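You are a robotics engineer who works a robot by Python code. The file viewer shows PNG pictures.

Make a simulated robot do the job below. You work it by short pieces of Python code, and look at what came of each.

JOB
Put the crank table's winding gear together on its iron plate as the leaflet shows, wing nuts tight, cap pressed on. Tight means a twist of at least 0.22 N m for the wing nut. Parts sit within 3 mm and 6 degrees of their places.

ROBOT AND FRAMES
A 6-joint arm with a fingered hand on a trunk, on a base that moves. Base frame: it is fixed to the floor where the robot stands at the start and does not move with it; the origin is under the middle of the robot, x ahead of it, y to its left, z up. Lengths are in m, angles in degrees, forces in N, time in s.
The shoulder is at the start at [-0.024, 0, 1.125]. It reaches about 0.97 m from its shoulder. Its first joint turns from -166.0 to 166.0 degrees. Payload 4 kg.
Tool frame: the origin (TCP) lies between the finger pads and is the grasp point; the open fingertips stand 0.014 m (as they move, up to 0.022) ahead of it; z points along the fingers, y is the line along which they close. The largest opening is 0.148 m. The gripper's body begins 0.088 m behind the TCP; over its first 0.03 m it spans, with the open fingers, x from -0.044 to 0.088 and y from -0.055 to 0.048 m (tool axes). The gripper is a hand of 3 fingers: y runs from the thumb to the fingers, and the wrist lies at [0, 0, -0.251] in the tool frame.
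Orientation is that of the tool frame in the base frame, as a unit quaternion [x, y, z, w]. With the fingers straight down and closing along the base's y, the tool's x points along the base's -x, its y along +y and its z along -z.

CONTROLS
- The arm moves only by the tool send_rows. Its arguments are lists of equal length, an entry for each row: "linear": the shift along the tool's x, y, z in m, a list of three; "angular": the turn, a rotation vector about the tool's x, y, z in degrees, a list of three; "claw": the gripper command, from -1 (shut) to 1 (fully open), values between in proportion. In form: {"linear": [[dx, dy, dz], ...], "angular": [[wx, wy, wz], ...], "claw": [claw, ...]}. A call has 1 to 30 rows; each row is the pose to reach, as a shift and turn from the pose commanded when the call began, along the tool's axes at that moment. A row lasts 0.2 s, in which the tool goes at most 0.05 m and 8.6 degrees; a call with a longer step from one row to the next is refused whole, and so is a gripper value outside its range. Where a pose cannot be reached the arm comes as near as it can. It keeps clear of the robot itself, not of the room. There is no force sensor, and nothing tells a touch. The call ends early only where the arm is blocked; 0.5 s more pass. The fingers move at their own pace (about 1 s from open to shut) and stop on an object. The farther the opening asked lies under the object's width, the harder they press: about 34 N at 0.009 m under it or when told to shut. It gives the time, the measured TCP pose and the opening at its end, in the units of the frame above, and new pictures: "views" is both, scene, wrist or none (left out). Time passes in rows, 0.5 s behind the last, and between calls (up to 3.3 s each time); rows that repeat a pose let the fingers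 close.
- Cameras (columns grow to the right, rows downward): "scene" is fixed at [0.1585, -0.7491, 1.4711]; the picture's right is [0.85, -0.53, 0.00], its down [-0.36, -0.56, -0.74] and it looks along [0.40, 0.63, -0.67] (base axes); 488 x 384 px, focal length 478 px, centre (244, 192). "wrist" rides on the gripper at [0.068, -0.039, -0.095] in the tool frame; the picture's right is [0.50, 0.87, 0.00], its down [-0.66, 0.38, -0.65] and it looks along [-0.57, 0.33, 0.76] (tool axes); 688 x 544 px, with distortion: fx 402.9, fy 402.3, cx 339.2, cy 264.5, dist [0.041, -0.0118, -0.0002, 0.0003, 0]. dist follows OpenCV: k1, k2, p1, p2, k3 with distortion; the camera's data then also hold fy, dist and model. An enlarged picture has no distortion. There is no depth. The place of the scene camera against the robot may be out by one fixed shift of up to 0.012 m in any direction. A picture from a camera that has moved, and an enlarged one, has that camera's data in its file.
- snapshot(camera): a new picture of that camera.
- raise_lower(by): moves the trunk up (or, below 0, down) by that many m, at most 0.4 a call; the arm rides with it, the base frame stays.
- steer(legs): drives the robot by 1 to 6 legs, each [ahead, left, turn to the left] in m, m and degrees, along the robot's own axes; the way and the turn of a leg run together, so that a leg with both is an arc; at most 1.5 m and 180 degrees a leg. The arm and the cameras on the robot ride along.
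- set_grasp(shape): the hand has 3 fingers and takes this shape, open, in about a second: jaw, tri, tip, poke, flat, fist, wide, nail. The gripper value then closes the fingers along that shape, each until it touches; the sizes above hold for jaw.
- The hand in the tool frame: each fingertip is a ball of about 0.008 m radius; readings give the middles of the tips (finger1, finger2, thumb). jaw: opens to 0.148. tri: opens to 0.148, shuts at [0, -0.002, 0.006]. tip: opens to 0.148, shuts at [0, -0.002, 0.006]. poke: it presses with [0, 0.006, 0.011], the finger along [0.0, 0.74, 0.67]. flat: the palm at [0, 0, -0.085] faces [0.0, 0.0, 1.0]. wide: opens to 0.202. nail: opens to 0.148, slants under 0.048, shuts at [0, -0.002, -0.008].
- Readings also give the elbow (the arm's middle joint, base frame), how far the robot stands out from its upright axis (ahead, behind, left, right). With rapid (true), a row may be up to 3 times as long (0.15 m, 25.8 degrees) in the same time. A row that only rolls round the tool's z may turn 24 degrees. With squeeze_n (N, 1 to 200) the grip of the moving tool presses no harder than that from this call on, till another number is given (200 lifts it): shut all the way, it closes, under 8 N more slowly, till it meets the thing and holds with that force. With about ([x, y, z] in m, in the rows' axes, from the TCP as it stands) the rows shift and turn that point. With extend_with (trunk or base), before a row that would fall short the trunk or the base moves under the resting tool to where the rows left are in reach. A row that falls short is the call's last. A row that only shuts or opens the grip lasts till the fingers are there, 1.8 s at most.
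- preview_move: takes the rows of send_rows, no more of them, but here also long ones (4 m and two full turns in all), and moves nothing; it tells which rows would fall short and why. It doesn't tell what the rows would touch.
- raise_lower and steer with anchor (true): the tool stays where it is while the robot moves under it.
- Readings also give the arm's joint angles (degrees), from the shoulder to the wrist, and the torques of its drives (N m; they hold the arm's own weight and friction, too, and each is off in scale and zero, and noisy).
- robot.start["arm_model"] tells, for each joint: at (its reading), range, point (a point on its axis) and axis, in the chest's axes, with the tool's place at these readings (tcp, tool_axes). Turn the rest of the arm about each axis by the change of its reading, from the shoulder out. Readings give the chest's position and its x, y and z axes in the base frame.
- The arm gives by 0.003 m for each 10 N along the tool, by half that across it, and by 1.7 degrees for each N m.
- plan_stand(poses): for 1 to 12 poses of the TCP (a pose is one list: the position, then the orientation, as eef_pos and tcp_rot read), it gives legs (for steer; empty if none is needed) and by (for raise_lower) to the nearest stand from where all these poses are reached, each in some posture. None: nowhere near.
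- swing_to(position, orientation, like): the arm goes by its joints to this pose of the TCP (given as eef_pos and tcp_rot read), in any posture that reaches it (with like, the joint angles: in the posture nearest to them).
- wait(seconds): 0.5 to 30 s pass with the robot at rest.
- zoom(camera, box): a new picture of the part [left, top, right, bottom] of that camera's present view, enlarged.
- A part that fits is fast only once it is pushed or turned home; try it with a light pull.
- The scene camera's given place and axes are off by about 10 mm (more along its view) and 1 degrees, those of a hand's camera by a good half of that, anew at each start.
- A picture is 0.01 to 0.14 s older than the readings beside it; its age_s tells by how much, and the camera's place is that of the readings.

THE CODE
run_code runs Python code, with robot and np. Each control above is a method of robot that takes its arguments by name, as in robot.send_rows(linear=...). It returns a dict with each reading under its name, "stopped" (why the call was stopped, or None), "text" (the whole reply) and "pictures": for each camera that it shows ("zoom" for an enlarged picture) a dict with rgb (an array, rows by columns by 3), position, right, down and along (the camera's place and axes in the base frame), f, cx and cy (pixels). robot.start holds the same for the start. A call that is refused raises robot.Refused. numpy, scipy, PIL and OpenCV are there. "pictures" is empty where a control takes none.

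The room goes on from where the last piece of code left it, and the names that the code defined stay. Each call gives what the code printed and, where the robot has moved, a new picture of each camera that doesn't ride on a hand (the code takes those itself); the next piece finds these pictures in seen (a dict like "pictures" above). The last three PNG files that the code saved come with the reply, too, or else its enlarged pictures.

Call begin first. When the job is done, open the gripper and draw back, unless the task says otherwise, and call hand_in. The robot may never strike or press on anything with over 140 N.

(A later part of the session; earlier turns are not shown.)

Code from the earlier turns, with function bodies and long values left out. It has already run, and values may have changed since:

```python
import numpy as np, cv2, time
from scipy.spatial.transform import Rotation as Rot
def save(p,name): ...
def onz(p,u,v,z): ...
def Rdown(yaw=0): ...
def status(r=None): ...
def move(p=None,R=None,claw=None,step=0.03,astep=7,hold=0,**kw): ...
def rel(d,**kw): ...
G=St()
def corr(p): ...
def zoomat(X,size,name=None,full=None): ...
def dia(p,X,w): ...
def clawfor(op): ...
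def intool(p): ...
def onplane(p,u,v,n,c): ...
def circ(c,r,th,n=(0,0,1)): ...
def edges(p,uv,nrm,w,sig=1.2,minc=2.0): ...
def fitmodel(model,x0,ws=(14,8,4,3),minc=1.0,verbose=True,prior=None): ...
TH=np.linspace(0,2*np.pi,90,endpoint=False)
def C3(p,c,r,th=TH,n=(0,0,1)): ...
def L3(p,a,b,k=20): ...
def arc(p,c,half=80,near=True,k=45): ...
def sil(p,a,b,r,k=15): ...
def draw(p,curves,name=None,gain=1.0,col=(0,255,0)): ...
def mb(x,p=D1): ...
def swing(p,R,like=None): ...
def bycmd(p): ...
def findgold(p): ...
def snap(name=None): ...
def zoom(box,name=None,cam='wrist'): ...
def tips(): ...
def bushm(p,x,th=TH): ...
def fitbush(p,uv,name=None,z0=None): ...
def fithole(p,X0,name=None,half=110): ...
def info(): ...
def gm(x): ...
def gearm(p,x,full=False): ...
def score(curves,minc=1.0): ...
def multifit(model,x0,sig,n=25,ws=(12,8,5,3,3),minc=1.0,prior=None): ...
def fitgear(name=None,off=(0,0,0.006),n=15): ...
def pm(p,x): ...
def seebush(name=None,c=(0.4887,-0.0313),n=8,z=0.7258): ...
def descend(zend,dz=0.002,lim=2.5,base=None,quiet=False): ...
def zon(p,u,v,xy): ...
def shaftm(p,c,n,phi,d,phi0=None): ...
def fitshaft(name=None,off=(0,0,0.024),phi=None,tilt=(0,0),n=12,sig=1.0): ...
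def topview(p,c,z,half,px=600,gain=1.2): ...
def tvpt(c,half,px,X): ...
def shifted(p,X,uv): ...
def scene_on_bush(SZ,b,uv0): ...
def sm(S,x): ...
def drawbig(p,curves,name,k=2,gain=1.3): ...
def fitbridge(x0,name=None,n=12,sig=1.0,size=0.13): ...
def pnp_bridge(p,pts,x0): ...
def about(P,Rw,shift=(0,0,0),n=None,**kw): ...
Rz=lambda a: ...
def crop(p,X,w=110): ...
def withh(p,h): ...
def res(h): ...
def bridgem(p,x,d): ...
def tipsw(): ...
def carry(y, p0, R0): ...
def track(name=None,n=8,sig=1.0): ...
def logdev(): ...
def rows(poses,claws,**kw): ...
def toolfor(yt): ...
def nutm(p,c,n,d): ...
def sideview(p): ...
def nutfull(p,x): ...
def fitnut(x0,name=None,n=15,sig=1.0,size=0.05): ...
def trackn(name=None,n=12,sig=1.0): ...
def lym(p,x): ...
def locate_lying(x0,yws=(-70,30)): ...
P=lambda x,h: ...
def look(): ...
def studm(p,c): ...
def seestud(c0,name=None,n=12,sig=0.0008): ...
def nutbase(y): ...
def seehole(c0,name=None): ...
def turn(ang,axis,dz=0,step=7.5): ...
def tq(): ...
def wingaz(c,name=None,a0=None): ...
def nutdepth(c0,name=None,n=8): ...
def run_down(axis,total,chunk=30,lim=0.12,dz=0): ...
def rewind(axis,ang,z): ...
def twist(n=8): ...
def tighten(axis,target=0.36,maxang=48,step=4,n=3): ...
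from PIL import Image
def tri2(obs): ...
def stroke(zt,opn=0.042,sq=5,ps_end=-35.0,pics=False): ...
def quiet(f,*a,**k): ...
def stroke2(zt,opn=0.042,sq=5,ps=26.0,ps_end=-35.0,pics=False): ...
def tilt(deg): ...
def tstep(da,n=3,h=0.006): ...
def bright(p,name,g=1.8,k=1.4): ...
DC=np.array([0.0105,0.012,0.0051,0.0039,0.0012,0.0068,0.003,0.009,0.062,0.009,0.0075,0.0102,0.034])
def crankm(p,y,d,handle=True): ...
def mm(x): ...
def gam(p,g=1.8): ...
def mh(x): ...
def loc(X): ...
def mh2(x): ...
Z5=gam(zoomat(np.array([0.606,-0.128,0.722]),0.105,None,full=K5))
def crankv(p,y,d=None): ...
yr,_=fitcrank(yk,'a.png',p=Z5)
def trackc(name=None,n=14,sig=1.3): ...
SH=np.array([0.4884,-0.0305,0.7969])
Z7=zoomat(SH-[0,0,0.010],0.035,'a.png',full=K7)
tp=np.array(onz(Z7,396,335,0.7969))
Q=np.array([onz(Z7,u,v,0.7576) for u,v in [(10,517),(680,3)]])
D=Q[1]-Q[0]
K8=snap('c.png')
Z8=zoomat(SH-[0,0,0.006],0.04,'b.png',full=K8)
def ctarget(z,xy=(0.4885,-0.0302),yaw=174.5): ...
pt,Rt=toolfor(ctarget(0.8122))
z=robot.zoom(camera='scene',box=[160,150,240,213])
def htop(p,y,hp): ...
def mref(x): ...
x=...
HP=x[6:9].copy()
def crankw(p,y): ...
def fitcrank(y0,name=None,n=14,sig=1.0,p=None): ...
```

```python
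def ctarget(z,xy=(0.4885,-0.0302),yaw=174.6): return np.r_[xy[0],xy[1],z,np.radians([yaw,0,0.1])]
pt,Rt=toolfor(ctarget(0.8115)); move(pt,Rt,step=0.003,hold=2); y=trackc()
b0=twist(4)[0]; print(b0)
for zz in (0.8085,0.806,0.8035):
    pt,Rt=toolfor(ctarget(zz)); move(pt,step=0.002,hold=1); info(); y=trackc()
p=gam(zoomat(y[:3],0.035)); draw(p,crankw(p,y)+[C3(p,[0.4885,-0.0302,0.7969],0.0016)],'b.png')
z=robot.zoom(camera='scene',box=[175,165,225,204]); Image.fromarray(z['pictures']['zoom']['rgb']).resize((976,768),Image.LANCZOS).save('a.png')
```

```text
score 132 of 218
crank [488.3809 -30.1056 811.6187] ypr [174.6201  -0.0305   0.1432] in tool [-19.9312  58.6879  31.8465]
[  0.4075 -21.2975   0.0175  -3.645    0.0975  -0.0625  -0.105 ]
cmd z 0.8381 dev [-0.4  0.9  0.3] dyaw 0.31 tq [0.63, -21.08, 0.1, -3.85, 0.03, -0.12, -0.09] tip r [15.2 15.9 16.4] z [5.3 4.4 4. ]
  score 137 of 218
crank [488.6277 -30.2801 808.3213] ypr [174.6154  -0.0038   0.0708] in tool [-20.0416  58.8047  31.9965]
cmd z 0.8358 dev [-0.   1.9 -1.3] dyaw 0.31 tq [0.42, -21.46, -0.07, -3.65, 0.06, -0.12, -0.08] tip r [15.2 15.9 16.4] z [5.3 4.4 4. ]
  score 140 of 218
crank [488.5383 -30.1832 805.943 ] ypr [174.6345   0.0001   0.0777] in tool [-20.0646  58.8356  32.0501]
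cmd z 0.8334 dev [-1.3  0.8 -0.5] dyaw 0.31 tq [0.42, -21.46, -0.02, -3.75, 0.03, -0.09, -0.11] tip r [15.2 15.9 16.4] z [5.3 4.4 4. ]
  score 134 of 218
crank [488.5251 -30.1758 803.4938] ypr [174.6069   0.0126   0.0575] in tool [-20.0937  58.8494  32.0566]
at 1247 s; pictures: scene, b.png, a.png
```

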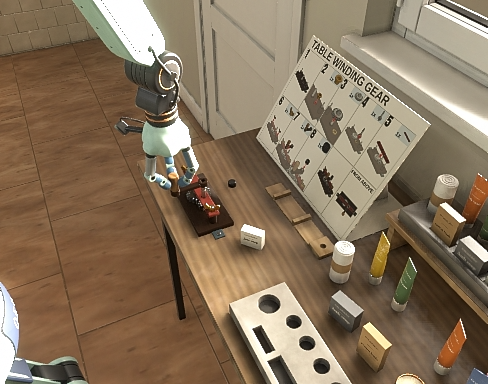

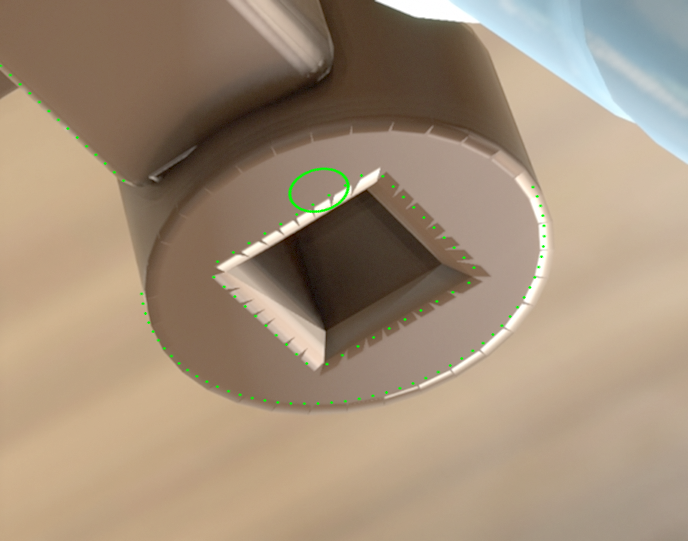

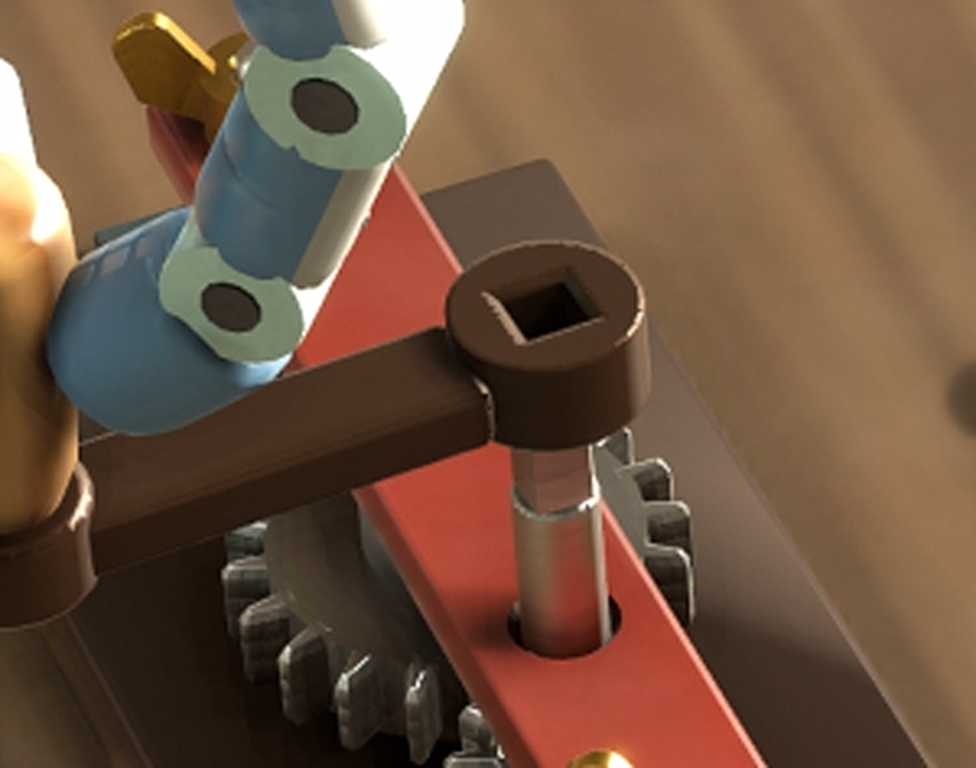

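```python
for i in range(5):
    rel([0,0,-0.0016],hold=1); info(); y=trackc()
    if abs(np.degrees(y[4]))>1.3 or G.last['joint torques'][1]-b0[1]>1.8: break
p=gam(zoomat(y[:3],0.035)); draw(p,crankw(p,y)+[C3(p,[0.4885,-0.0302,0.7969],0.0016)],'b.png')
z=robot.zoom(camera='scene',box=[175,165,225,204]); Image.fromarray(z['pictures']['zoom']['rgb']).resize((976,768),Image.LANCZOS).save('a.png')
```

```text
cmd z 0.8318 dev [-0.   1.6 -1.5] dyaw 0.31 tq [0.4, -21.53, -0.03, -3.72, 0.03, -0.09, -0.11] tip r [15.2 15.9 16.4] z [5.3 4.4 4. ]
  score 143 of 218
crank [488.5137 -30.1593 801.9001] ypr [174.6147   0.0147   0.0242] in tool [-20.075   58.8421  32.05  ]
cmd z 0.8302 dev [ 0.1  0.4 -0.1] dyaw 0.31 tq [0.45, -21.9, -0.05, -3.19, 0.0, -0.16, -0.08] tip r [15.2 15.9 16.4] z [5.3 4.4 4. ]
  score 140 of 218
crank [488.5759 -30.1919 800.538 ] ypr [174.5997   0.2052   0.0463] in tool [-20.1202  58.9046  31.8142]
cmd z 0.8286 dev [0.1 0.6 0.4] dyaw 0.31 tq [0.44, -21.2, 0.02, -3.69, -0.05, -0.36, -0.09] tip r [15.2 15.9 17.1] z [5.3 4.4 5.4]
  score 145 of 218
crank [489.0347 -30.4613 800.3939] ypr [174.3698   1.4723  -0.1142] in tool [-20.4817  59.3484  30.3737]
at 1248 s; pictures: scene, b.png, a.png
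```

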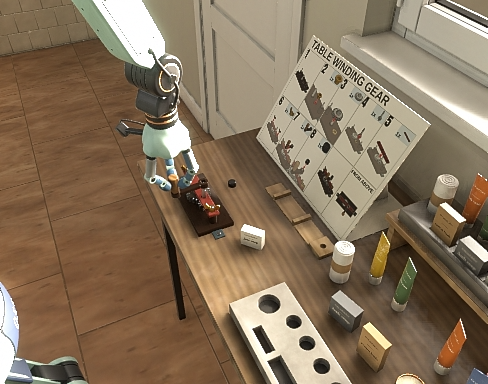

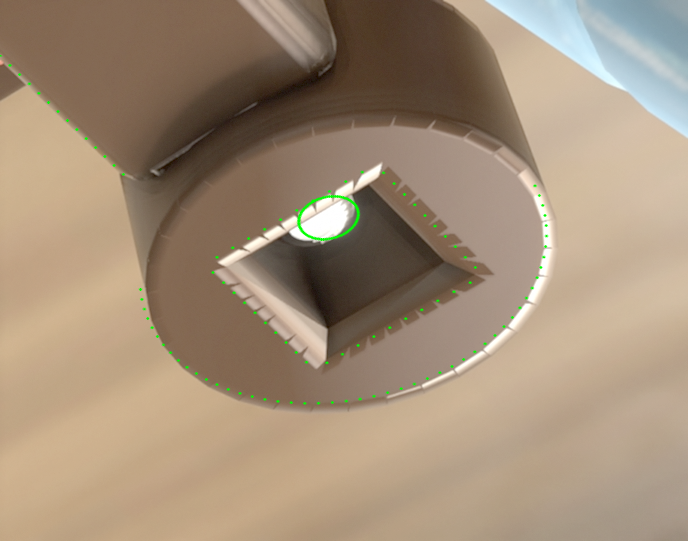

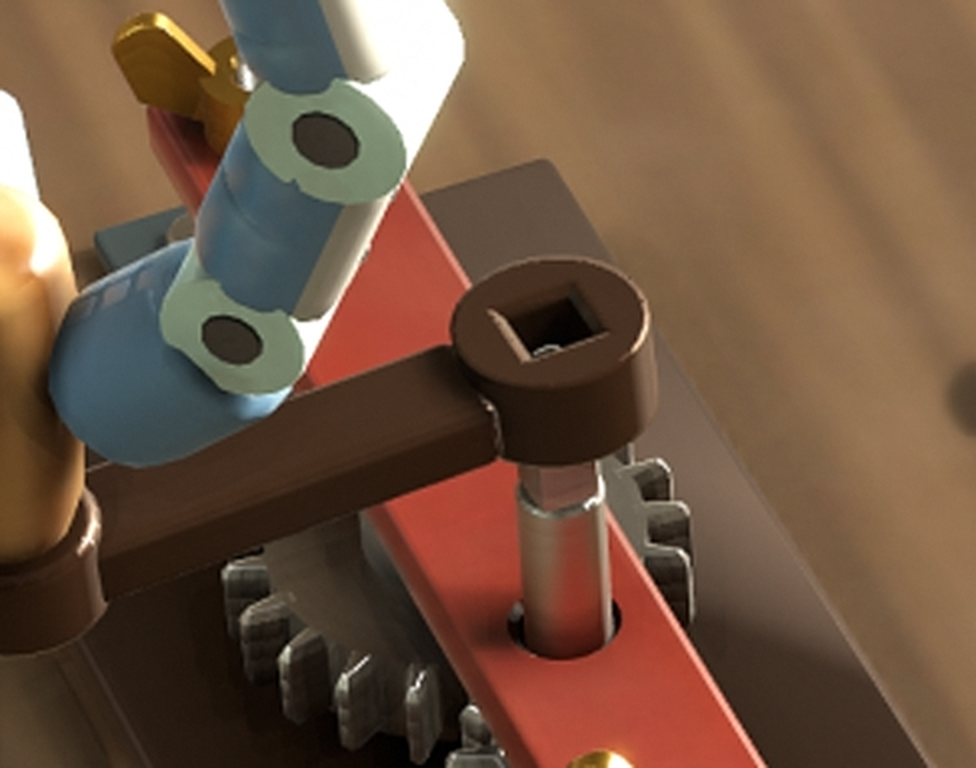

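```python
yt=y.copy(); yt[:2]=[0.4883,-0.0303]; yt[2]=y[2]-0.0003; yt[4:]=np.radians([0.2,0.1])
pt,Rt=toolfor(yt); move(pt,Rt,hold=1); info(); y=trackc()
for a in (2.5,-5,2.5):
    turn(a,y[:2],step=1.25); info(); y=trackc()
p=gam(zoomat(y[:3],0.035)); draw(p,crankw(p,y)+[C3(p,[0.4885,-0.0302,0.7969],0.0016)],'b.png')
z=robot.zoom(camera='scene',box=[175,165,225,204]); Image.fromarray(z['pictures']['zoom']['rgb']).resize((976,768),Image.LANCZOS).save('a.png')
```

```text
cmd z 0.8297 dev [-0.9  0.1  0.7] dyaw 0.22 tq [0.69, -20.82, 0.13, -4.03, 0.1, -0.08, -0.14] tip r [14.9 15.9 17.1] z [5.  4.4 5.4]
  score 147 of 218
crank [488.528  -29.5048 800.587 ] ypr [175.0886   0.6444   0.1322] in tool [-19.7524  59.7496  29.8892]
cmd z 0.8297 dev [1.  0.1 0. ] dyaw -0.15 tq [0.13, -21.24, -0.13, -4.01, 0.08, 0.03, -0.08] tip r [11.4 13.5 15.1] z [3.8 4.5 4.2]
  score 140 of 218
crank [487.9726 -29.9893 800.3493] ypr [177.6103   0.0424   0.5278] in tool [-20.0783  59.0846  30.1159]
cmd z 0.8297 dev [-1.3  0.6 -0.4] dyaw 0.20 tq [0.58, -22.26, 0.08, -3.48, 0.18, -0.08, -0.18] tip r [11.4 13.5 15.1] z [3.8 4.5 4.2]
  score 145 of 218
crank [487.3305 -29.7478 800.3367] ypr [173.1581  -0.4716   0.7036] in tool [-19.7296  58.4936  30.1209]
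cmd z 0.8297 dev [-0.2 -1.1  0.3] dyaw 0.06 tq [0.6, -21.38, 0.13, -3.92, 0.13, 0.05, -0.18] tip r [11.4 13.5 15.1] z [3.8 4.5 4.2]
  score 143 of 218
crank [487.4291 -29.669  800.1758] ypr [175.698   -0.507    0.5339] in tool [-19.6745  58.6045  30.2837]
at 1252 s; pictures: scene, b.png, a.png
```

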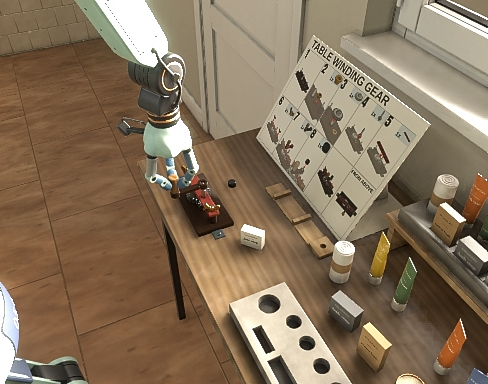

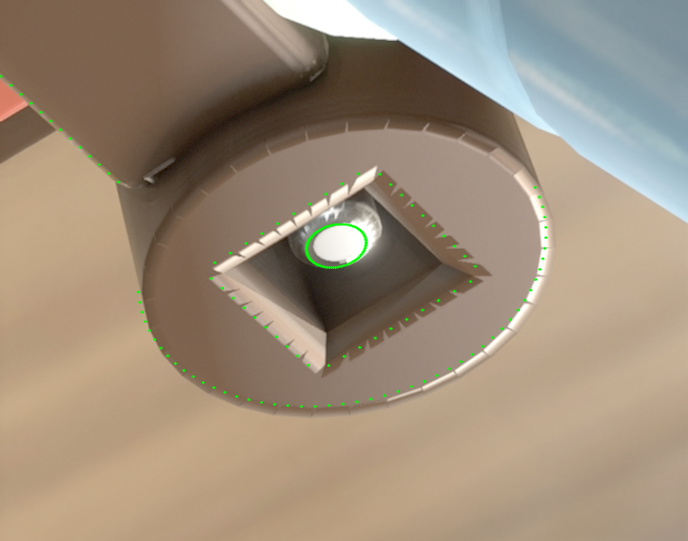

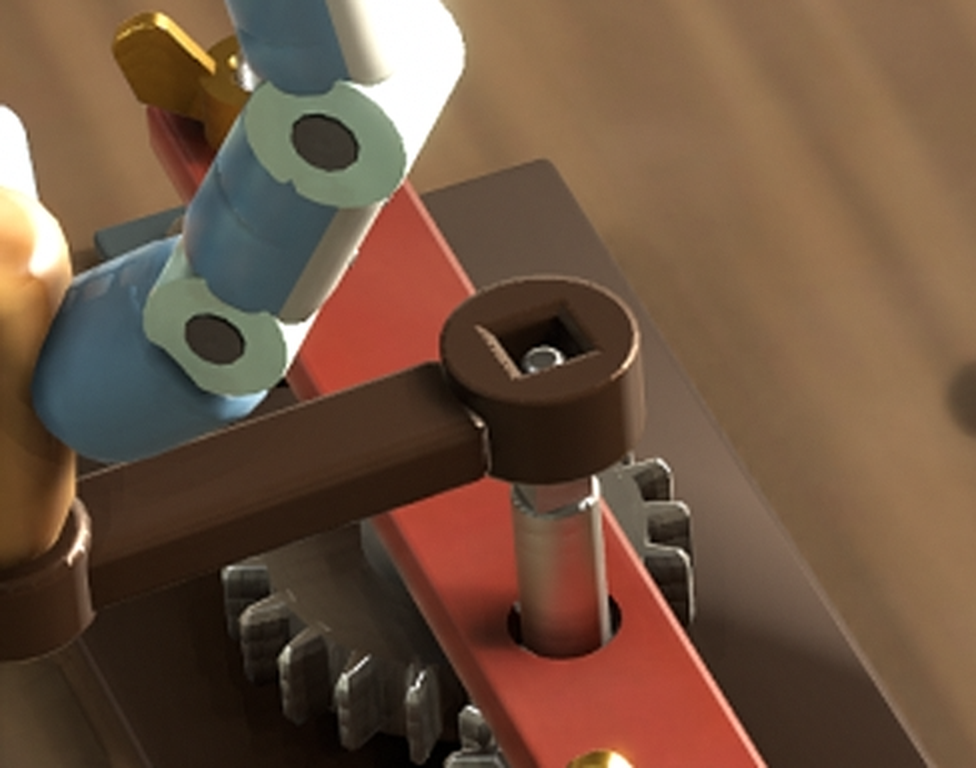

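```python
move(G.cp+[0.0004,-0.0002,0]); 
for i in range(7):
    rel([0,0,-0.0014],hold=1); info(); y=trackc()
    if np.degrees(y[4])>1.2 or G.last['joint torques'][1]-b0[1]>1.8: break
p=gam(zoomat(y[:3],0.035)); draw(p,crankw(p,y)+[C3(p,[0.4885,-0.0302,0.7969],0.0016)],'b.png')
z=robot.zoom(camera='scene',box=[175,165,225,204]); Image.fromarray(z['pictures']['zoom']['rgb']).resize((976,768),Image.LANCZOS).save('a.png')
```

```text
cmd z 0.8283 dev [-1.3 -0.4 -0.6] dyaw 0.06 tq [0.24, -21.95, 0.24, -3.59, 0.09, -0.01, -0.13] tip r [11.4 13.5 15.1] z [3.8 4.5 4.2]
  score 144 of 218
crank [487.8037 -29.8282 798.755 ] ypr [175.7181  -0.5341   0.4961] in tool [-19.6293  58.5882  30.3045]
cmd z 0.8269 dev [-0.7  0.1  0.3] dyaw 0.06 tq [0.82, -22.15, 0.14, -3.4, 0.15, -0.13, -0.14] tip r [12.  13.5 15.1] z [3.6 4.5 4.2]
  score 142 of 218
crank [487.7793 -30.4212 797.2721] ypr [175.2394  -0.616    0.6185] in tool [-20.2034  58.4355  30.383 ]
cmd z 0.8255 dev [ 0.1  0.2 -0.3] dyaw 0.06 tq [0.48, -21.84, 0.16, -3.95, 0.06, -0.05, -0.14] tip r [12.  13.5 15.1] z [3.6 4.5 4.2]
  score 133 of 218
crank [487.7869 -30.15   796.0358] ypr [175.417   -0.5515   0.5923] in tool [-19.9396  58.5037  30.2212]
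cmd z 0.8241 dev [-0.7  0.3  2. ] dyaw 0.06 tq [0.35, -22.09, 0.17, -3.73, 0.05, -0.1, -0.11] tip r [12.  13.5 15.1] z [3.6 4.5 4.2]
  score 142 of 218
crank [487.7976 -30.2426 794.4286] ypr [175.3661  -0.6509   0.5116] in tool [-20.0331  58.4912  30.4279]
cmd z 0.8227 dev [0.2 0.3 0.7] dyaw 0.06 tq [0.39, -22.62, 0.09, -3.64, 0.1, -0.06, -0.14] tip r [12.  13.5 15.1] z [3.6 4.5 4.2]
  score 145 of 218
crank [487.765  -30.2245 793.0475] ypr [175.3951  -0.6669   0.5675] in tool [-20.0083  58.4635  30.4087]
cmd z 0.8213 dev [-0.2  0.9 -0.9] dyaw 0.06 tq [0.27, -21.74, 0.02, -3.81, 0.05, -0.08, -0.1] tip r [12.  13.5 15.1] z [3.6 4.5 4.2]
  score 143 of 218
crank [487.7724 -30.1984 791.6453] ypr [175.4125  -0.6797   0.5446] in tool [-19.9844  58.4763  30.4112]
cmd z 0.8199 dev [-1.1  0.8 -0.5] dyaw 0.06 tq [0.72, -21.71, -0.05, -3.74, 0.06, -0.22, -0.11] tip r [12.  14.7 13.4] z [3.6 3.9 4.2]
  score 144 of 218
crank [488.0466 -30.5598 790.163 ] ypr [174.9572  -0.6793   0.2912] in tool [-20.3967  58.6649  30.4948]
at 1256 s; pictures: scene, b.png, a.png
```

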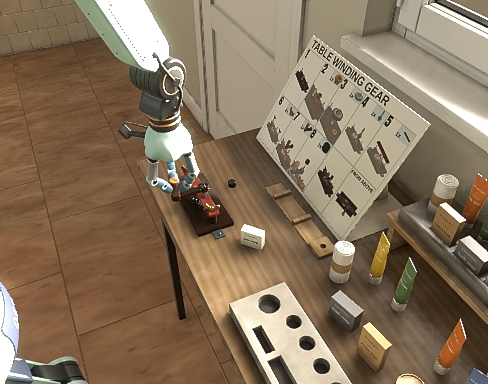

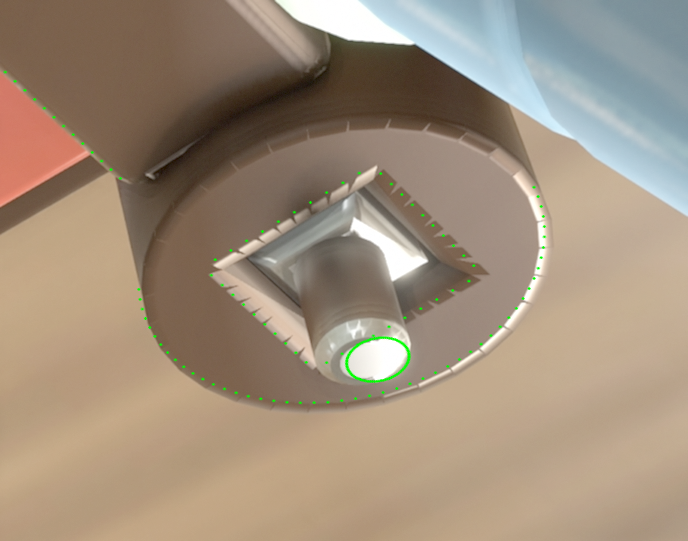

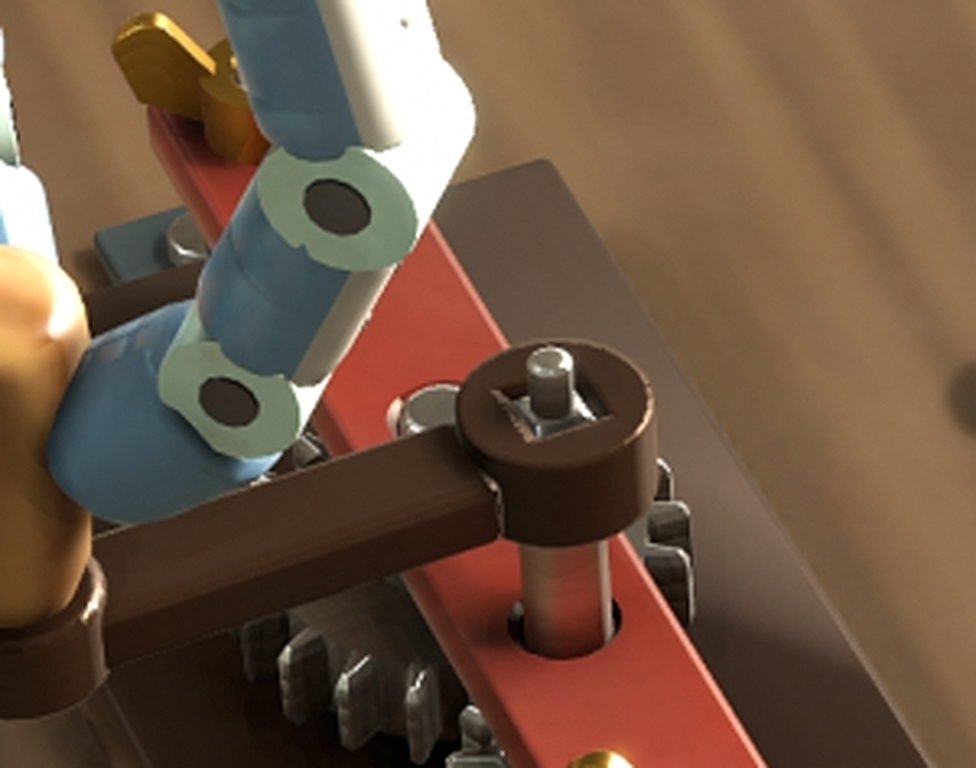

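```python
for i in range(4):
    rel([0,0,-0.0008],hold=1); info(); y=trackc()
    if np.degrees(y[4])>0.1 or G.last['joint torques'][1]-b0[1]>1.8: break
p=gam(zoomat(y[:3],0.035)); draw(p,crankw(p,y)+[C3(p,[0.4885,-0.0302,0.7969],0.0016)],'b.png')
z=robot.zoom(camera='scene',box=[175,165,225,204]); Image.fromarray(z['pictures']['zoom']['rgb']).resize((976,768),Image.LANCZOS).save('a.png')
```

```text
cmd z 0.8191 dev [0.3 0.5 0.1] dyaw 0.06 tq [0.68, -22.34, -0.05, -3.65, -0.08, -0.41, -0.07] tip r [12.  14.7 13.4] z [3.6 3.9 4.2]
  score 142 of 218
crank [488.368  -30.7038 790.2385] ypr [174.8526   0.1303   0.2286] in tool [-20.6033  58.9608  29.6228]
at 1257 s; pictures: scene, b.png, a.png
```

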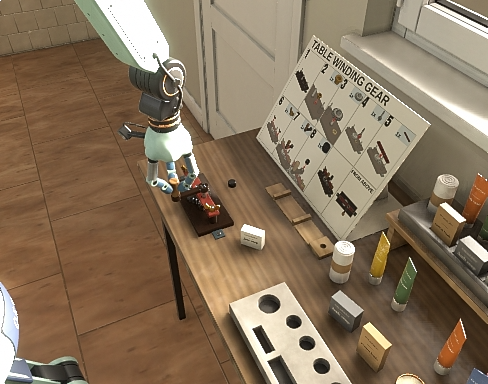

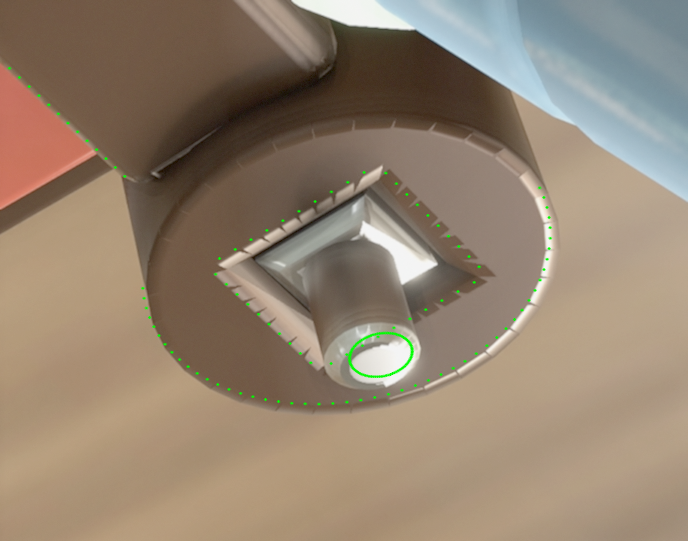

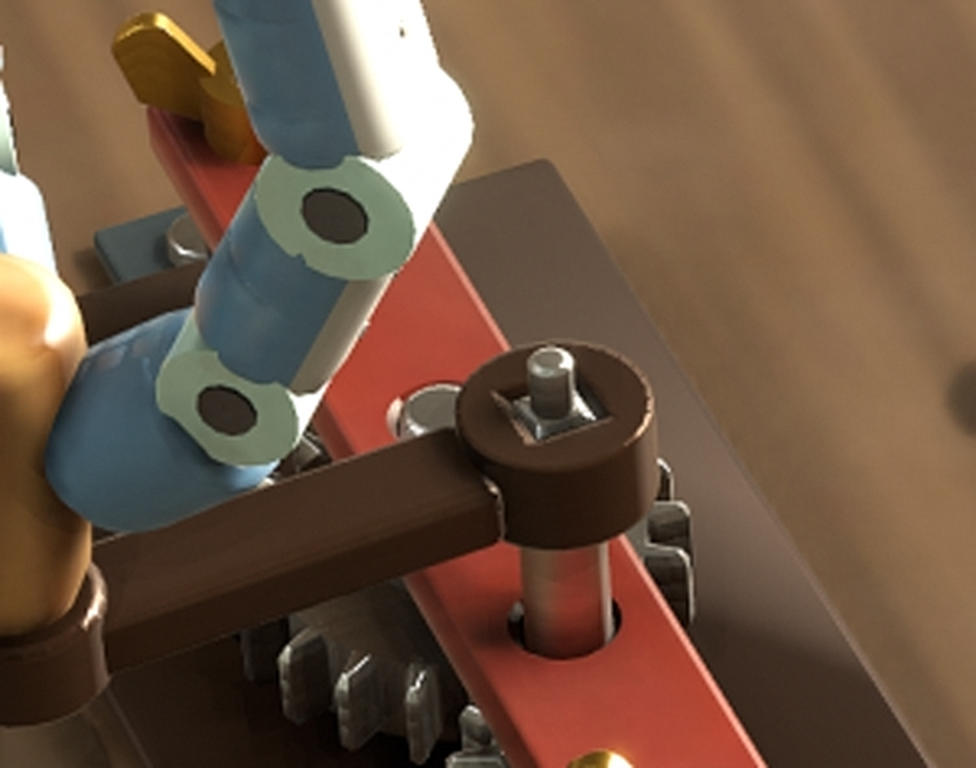

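```python
move(claw=clawfor(0.046),hold=5); info(); y=trackc('c.png',sig=2.5)
p=gam(zoomat(y[:3],0.035)); draw(p,crankw(p,y)+[C3(p,[0.4885,-0.0302,0.7969],0.0016)],'b.png')
rel([0,0,0.06],step=0.012,hold=1)
z=robot.zoom(camera='scene',box=[160,155,240,218]); Image.fromarray(z['pictures']['zoom']['rgb']).resize((976,768),Image.LANCZOS).save('a.png')
```

```text
cmd z 0.8191 dev [0.8 0.5 0.2] dyaw 0.06 tq [0.34, -21.27, -0.08, -3.29, 0.1, 0.03, -0.14] tip r [30.  30.5 30.9] z [5.6 5.3 6.3]
  score 87 of 218
crank [488.5002 -32.1936 788.2876] ypr [177.9633   0.0012   1.969 ] in tool [-22.0938  58.7401  31.5652]
at 1261 s; pictures: scene, c.png, b.png, a.png
```

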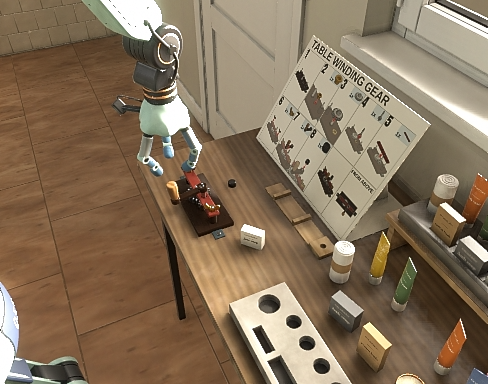

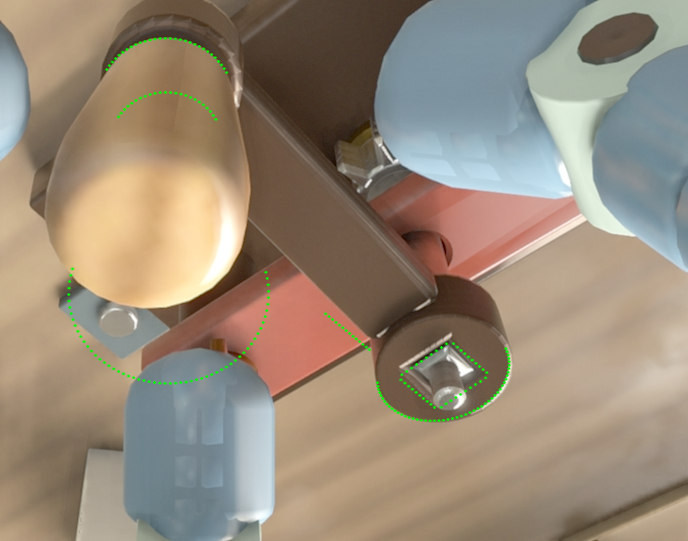

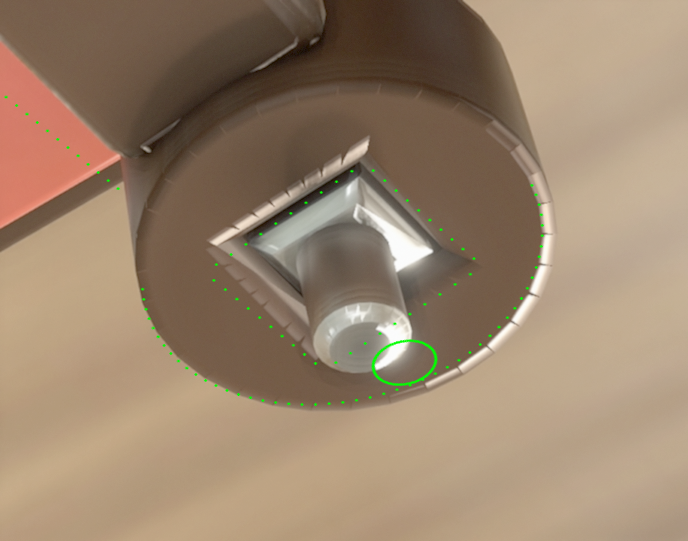

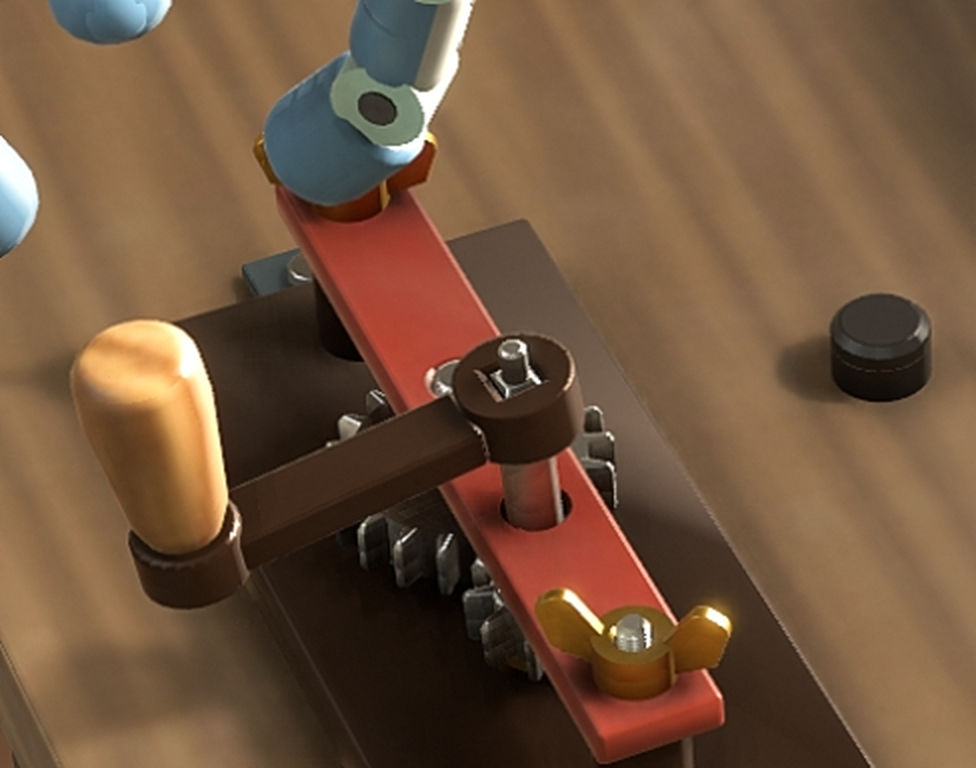

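```python
move([0.425,-0.024,0.86],Rdown(-78),claw=clawfor(0.09),hold=4)
y0=np.r_[0.487,-0.0302,0.790,np.radians([174.6,6,0])]
ya,pa=fitcrank(y0,'a.png',n=30,sig=2.5)
move([0.455,-0.02,0.87],Rdown(-127),hold=1)
pb=gam(zoomat(np.array([0.455,-0.028,0.795]),0.12)); draw(pb,crankm(pb,ya,DC)+[htop(pb,ya,HP)],'b.png')
yb=multifit(lambda y:crankm(pb,y,DC)[:15]+crankw(pb,y)[-3:],ya,np.array([5e-4,5e-4,5e-4,0.01,0.01,0.01])*1.5,n=20,ws=(12,8,5,3,3),minc=0.6); print(yb[:3]*1000,np.degrees(yb[3:]))
draw(pb,crankm(pb,yb,DC)[:15]+crankw(pb,yb)[-3:],'c.png')
```

```text
score 125 of 218
crank [484.6588 -30.3537 791.0212] ypr [175.0812   6.4473   0.1712] in tool [-18.6186  57.0341  68.9788]
  score 186 of 390
[484.7036 -29.3307 792.7873] [175.9669   6.6671   1.6664]
at 1264 s; pictures: scene, a.png, b.png, c.png
```

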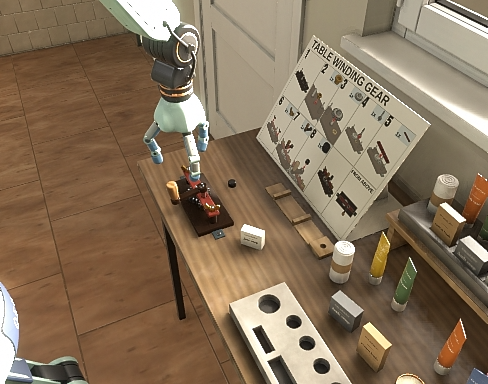

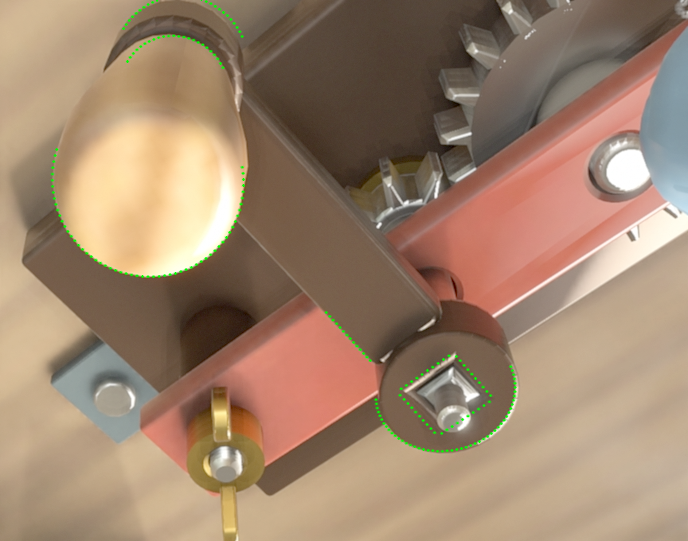

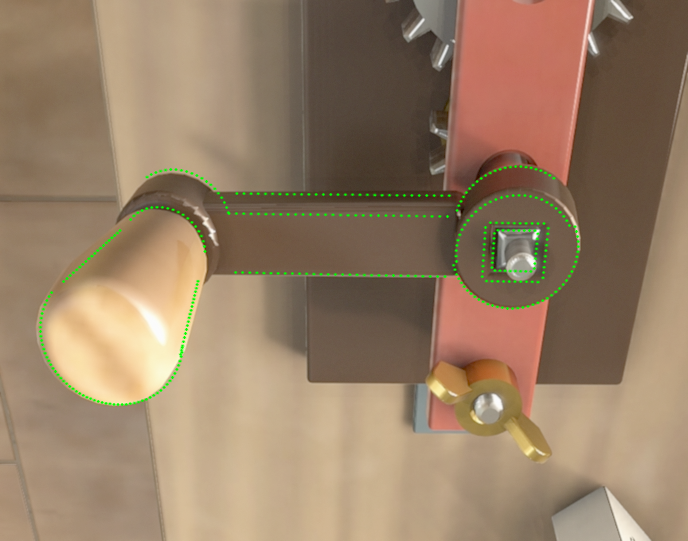

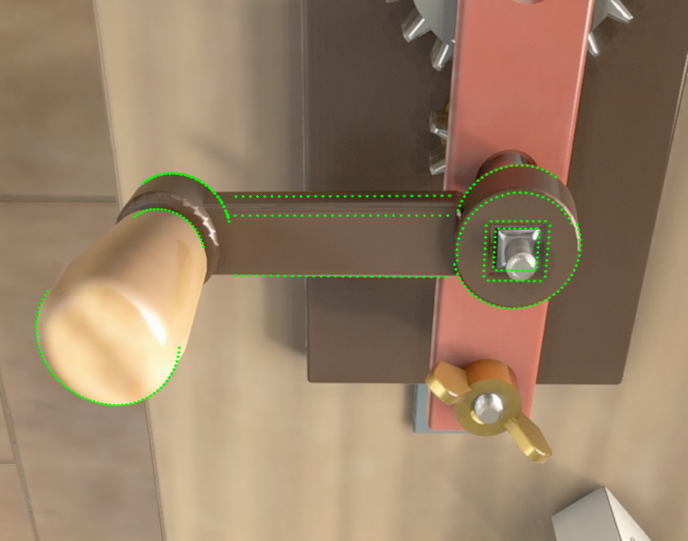

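```python
move([0.4865,-0.0301,0.85],Rdown(-127),claw=clawfor(0.0055),squeeze_n=200,hold=6); info()
move([0.4865,-0.0301,0.816],step=0.008,hold=1); b0=twist(3)[0]; info()
descend(0.799,dz=0.0017,lim=7.0,base=b0[1])
snap('b.png')
z=robot.zoom(camera='scene',box=[160,155,240,218]); Image.fromarray(z['pictures']['zoom']['rgb']).resize((976,768),Image.LANCZOS).save('a.png')
```

```text
cmd z 0.8500 dev [-0.7 -0.4  0.5] dyaw -0.02 tq [0.4, -23.06, 0.12, -4.49, 0.12, 0.02, -0.12] tip r [10.7 10.5 10.5] z [5.9 6.  6.4]
cmd z 0.8160 dev [0.3 0.  0.6] dyaw -0.02 tq [0.45, -23.5, -0.11, -4.09, 0.1, -0.01, -0.13] tip r [10.6 10.5 10.5] z [5.8 6.  6.4]
cmd z 0.8143 dev [-0.1 -0.9  1.1] dyaw -0.02 tq [0.31, -23.31, 0.1, -4.08, 0.08, -0.09, -0.15] tip r [10.6 10.5 10.5] z [5.8 6.  6.4]
cmd z 0.8126 dev [ 0.   1.1 -0.1] dyaw -0.02 tq [0.43, -23.63, 0.05, -4.1, 0.07, -0.05, -0.1] tip r [10.6 10.5 10.5] z [5.8 6.  6.4]
cmd z 0.8109 dev [-0.2  0.6 -0.1] dyaw -0.02 tq [0.5, -23.43, -0.11, -3.69, 0.05, -0.06, -0.11] tip r [10.6 10.5 10.5] z [5.8 6.  6.4]
cmd z 0.8092 dev [ 0.6  0.3 -0.2] dyaw -0.02 tq [0.58, -23.52, -0.06, -4.08, 0.11, -0.04, -0.1] tip r [10.6 10.5 10.5] z [5.8 6.  6.4]
cmd z 0.8075 dev [0.5 1.  0.3] dyaw -0.02 tq [0.55, -23.87, 0.27, -4.08, 0.08, -0.05, -0.1] tip r [10.6 10.5 10.5] z [5.8 6.  6.4]
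cmd z 0.8058 dev [0.3 1.3 0.2] dyaw -0.02 tq [0.46, -22.45, 0.13, -3.41, 0.05, -0.01, -0.08] tip r [10.6 10.5 10.5] z [5.8 6.  6.4]
cmd z 0.8041 dev [-0.3  0.2  0.9] dyaw -0.02 tq [0.52, -21.76, -0.01, -3.16, 0.14, 0.07, -0.14] tip r [10.6 10.4 10.5] z [5.3 6.5 6.4]
cmd z 0.8024 dev [0.  0.1 2.3] dyaw -0.02 tq [0.28, -20.95, -0.11, -2.41, 0.09, 0.1, -0.11] tip r [10.4 10.4 10.5] z [5.8 6.5 6.4]
cmd z 0.8007 dev [ 1.1 -0.3  3.7] dyaw 0.08 tq [-0.07, -17.15, -0.32, -0.98, 0.16, 0.4, -0.1] tip r [11.2 10.4 10.5] z [5.  6.5 6.4]
cmd z 0.7990 dev [-0.1 -0.7  3.8] dyaw 0.13 tq [0.33, -16.72, -0.02, -0.05, 0.17, 0.44, -0.1] tip r [10.6 10.1 10.5] z [5.2 4.8 6.4]
at 1274 s; pictures: scene, b.png, a.png
```

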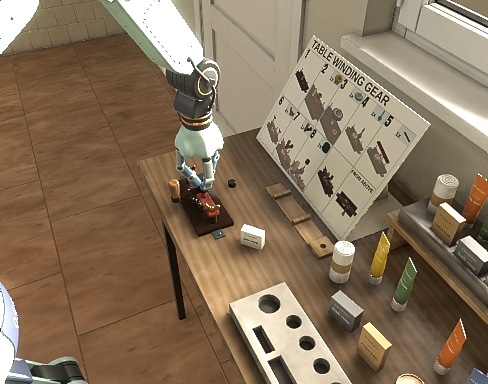

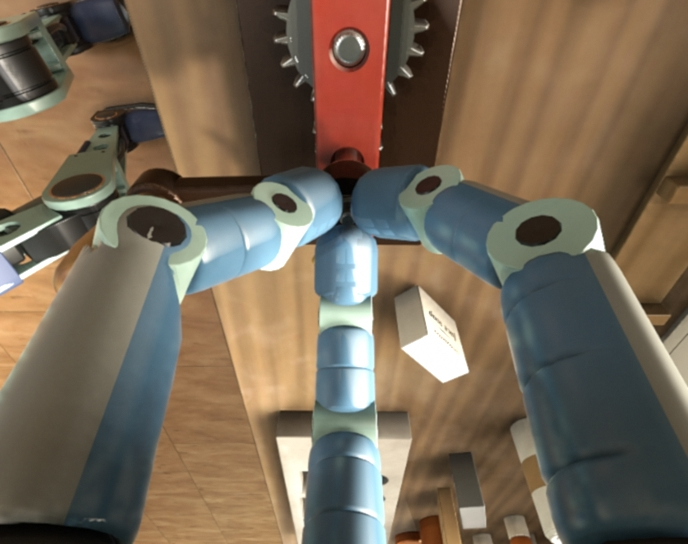

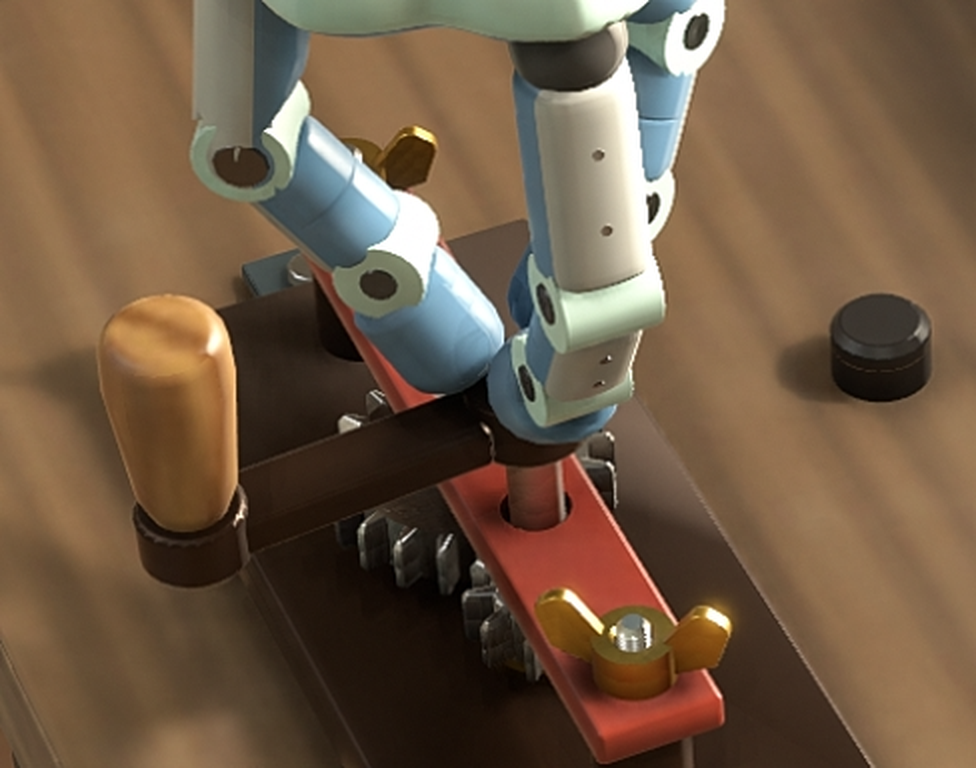

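```python
move([G.cp[0],G.cp[1],0.815],step=0.004); move([G.cp[0],G.cp[1],0.86],step=0.015,claw=clawfor(0.02))
move([0.455,-0.02,0.87],Rdown(-127),claw=clawfor(0.09),hold=4)
def seecrank(y0,name=None,n=20,sig=1.5):
    pb=gam(zoomat(np.array(y0[:3])+Rot.from_euler('ZYX',y0[3:]).apply([0.031,0,0.006]),0.12)); f=lambda y:[crankm(pb,y,DC)[i] for i in (0,1,2,11,12,13)]+crankw(pb,y)[-3:]
    yb=multifit(f,y0,np.array([5e-4,5e-4,5e-4,0.01,0.01,0.01])*sig,n=n,ws=(12,8,5,3,3),minc=0.6); print('crank',yb[:3]*1000,np.degrees(yb[3:]))
    if name: draw(pb,f(yb),name)
    return yb,pb
yb,pb=seecrank(ya,'b.png',sig=2.5)
z=robot.zoom(camera='scene',box=[160,155,240,218]); Image.fromarray(z['pictures']['zoom']['rgb']).resize((976,768),Image.LANCZOS).save('a.png')
move([0.575,0.014,0.84],Rdown(-37),hold=1); KC=snap(); ZC=gam(zoomat(np.array([0.587,0.0143,0.717]),0.04,None,full=KC)); save(ZC['rgb'],'c.png')
```

```text
score 166 of 298
crank [485.7992 -29.8975 792.9393] [176.1705   4.625    0.328 ]
at 1281 s; pictures: scene, b.png, a.png, c.png
```

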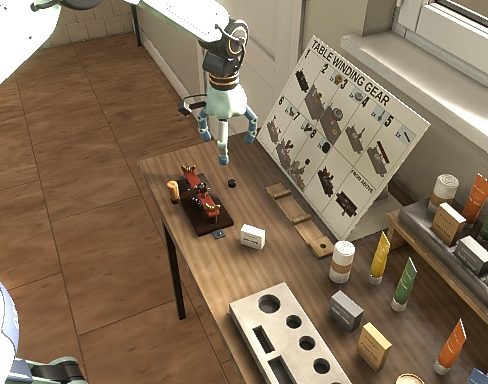

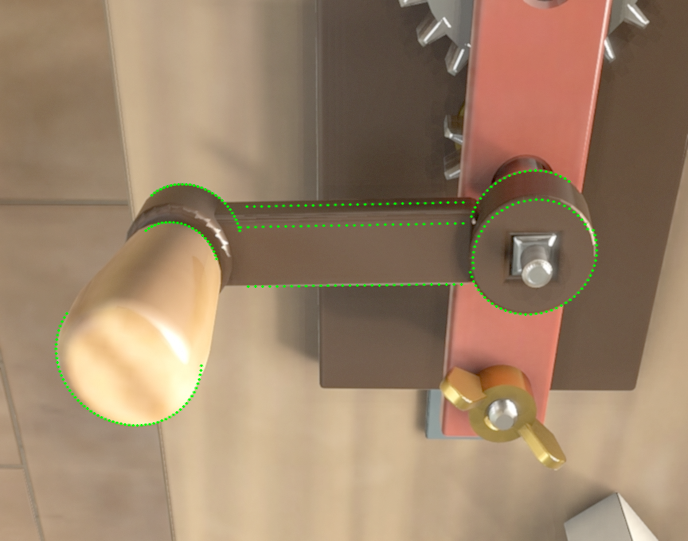

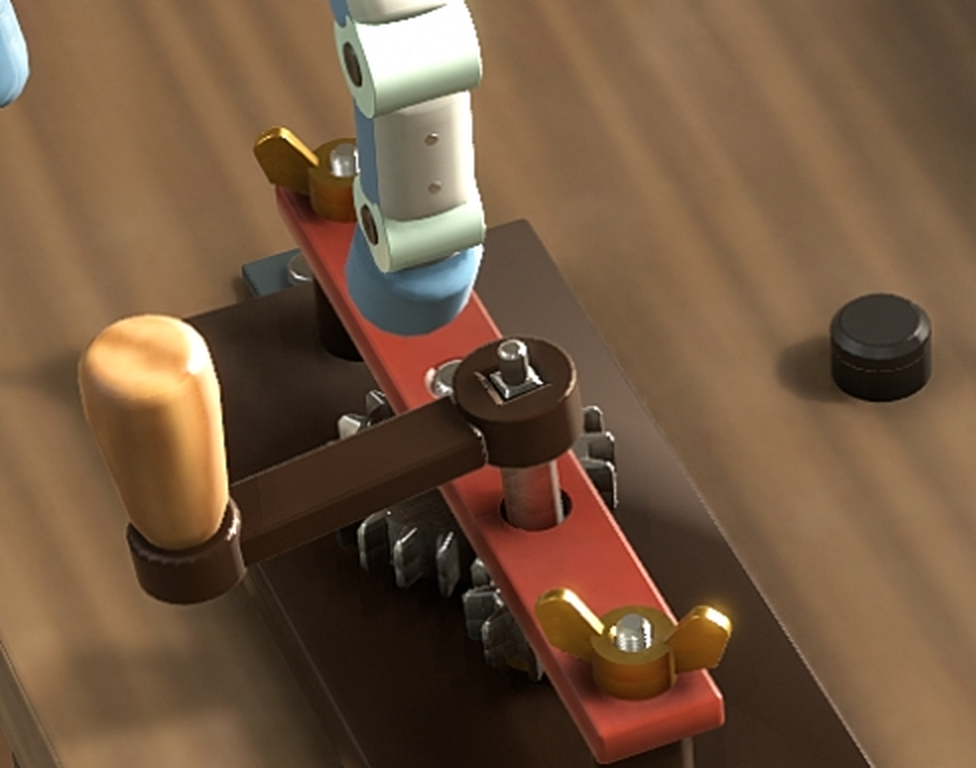

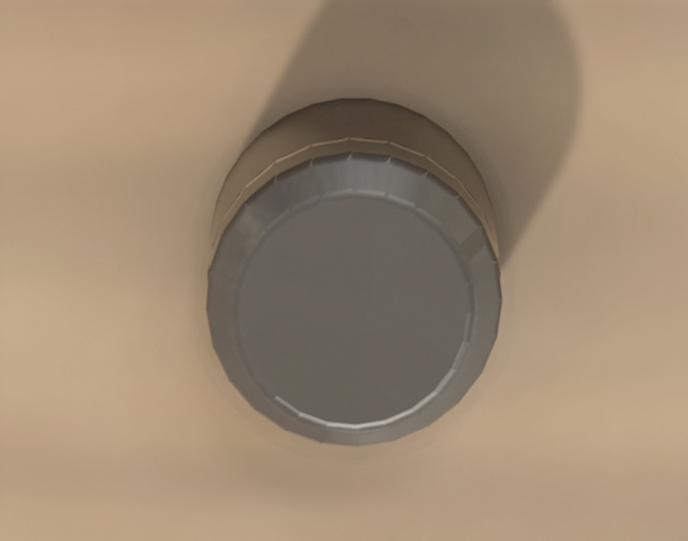

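```python
def capm(p,c,n,d,full=True):
    # c top centre; d: r outer, r top, chamfer depth, height
    n=np.array(n,float); n/=np.linalg.norm(n); c=np.array(c)
    out=[C3(p,c,d[1],TH[::2],n),C3(p,c-n*d[2],d[0],TH[::2],n),C3(p,c-n*d[3],d[0],arc(p,c,65,k=30),n)]
    return out
c0=np.array(onz(ZC,354,309,0.723)); print(c0)
f=lambda x:capm(ZC,[x[0],x[1],0.7105+x[5]],[0,0,1],x[2:6])
x=multifit(f,[c0[0],c0[1],0.0085,0.0068,0.0016,0.0125],[2e-4,2e-4,1e-4,1e-4,2e-4,4e-4],n=25,ws=(14,8,5,3,3),minc=0.5); print(x*1000)
draw(ZC,f(x),'a.png'); DP=x[2:6].copy(); CP=np.r_[x[:2],0.7105+x[5]]
move([0.575,0.03,0.84],Rdown(-110),hold=1); ZD=gam(zoomat(CP-[0,0,0.005],0.04)); draw(ZD,capm(ZD,CP,[0,0,1],DP),'b.png'); snap('c.png')
```

```text
[0.5876 0.015  0.723 ]
  score 68 of 120
[588.3298  14.8086   7.8221   7.8213   0.0004  10.769 ]
at 1283 s; pictures: scene, a.png, b.png, c.png
```

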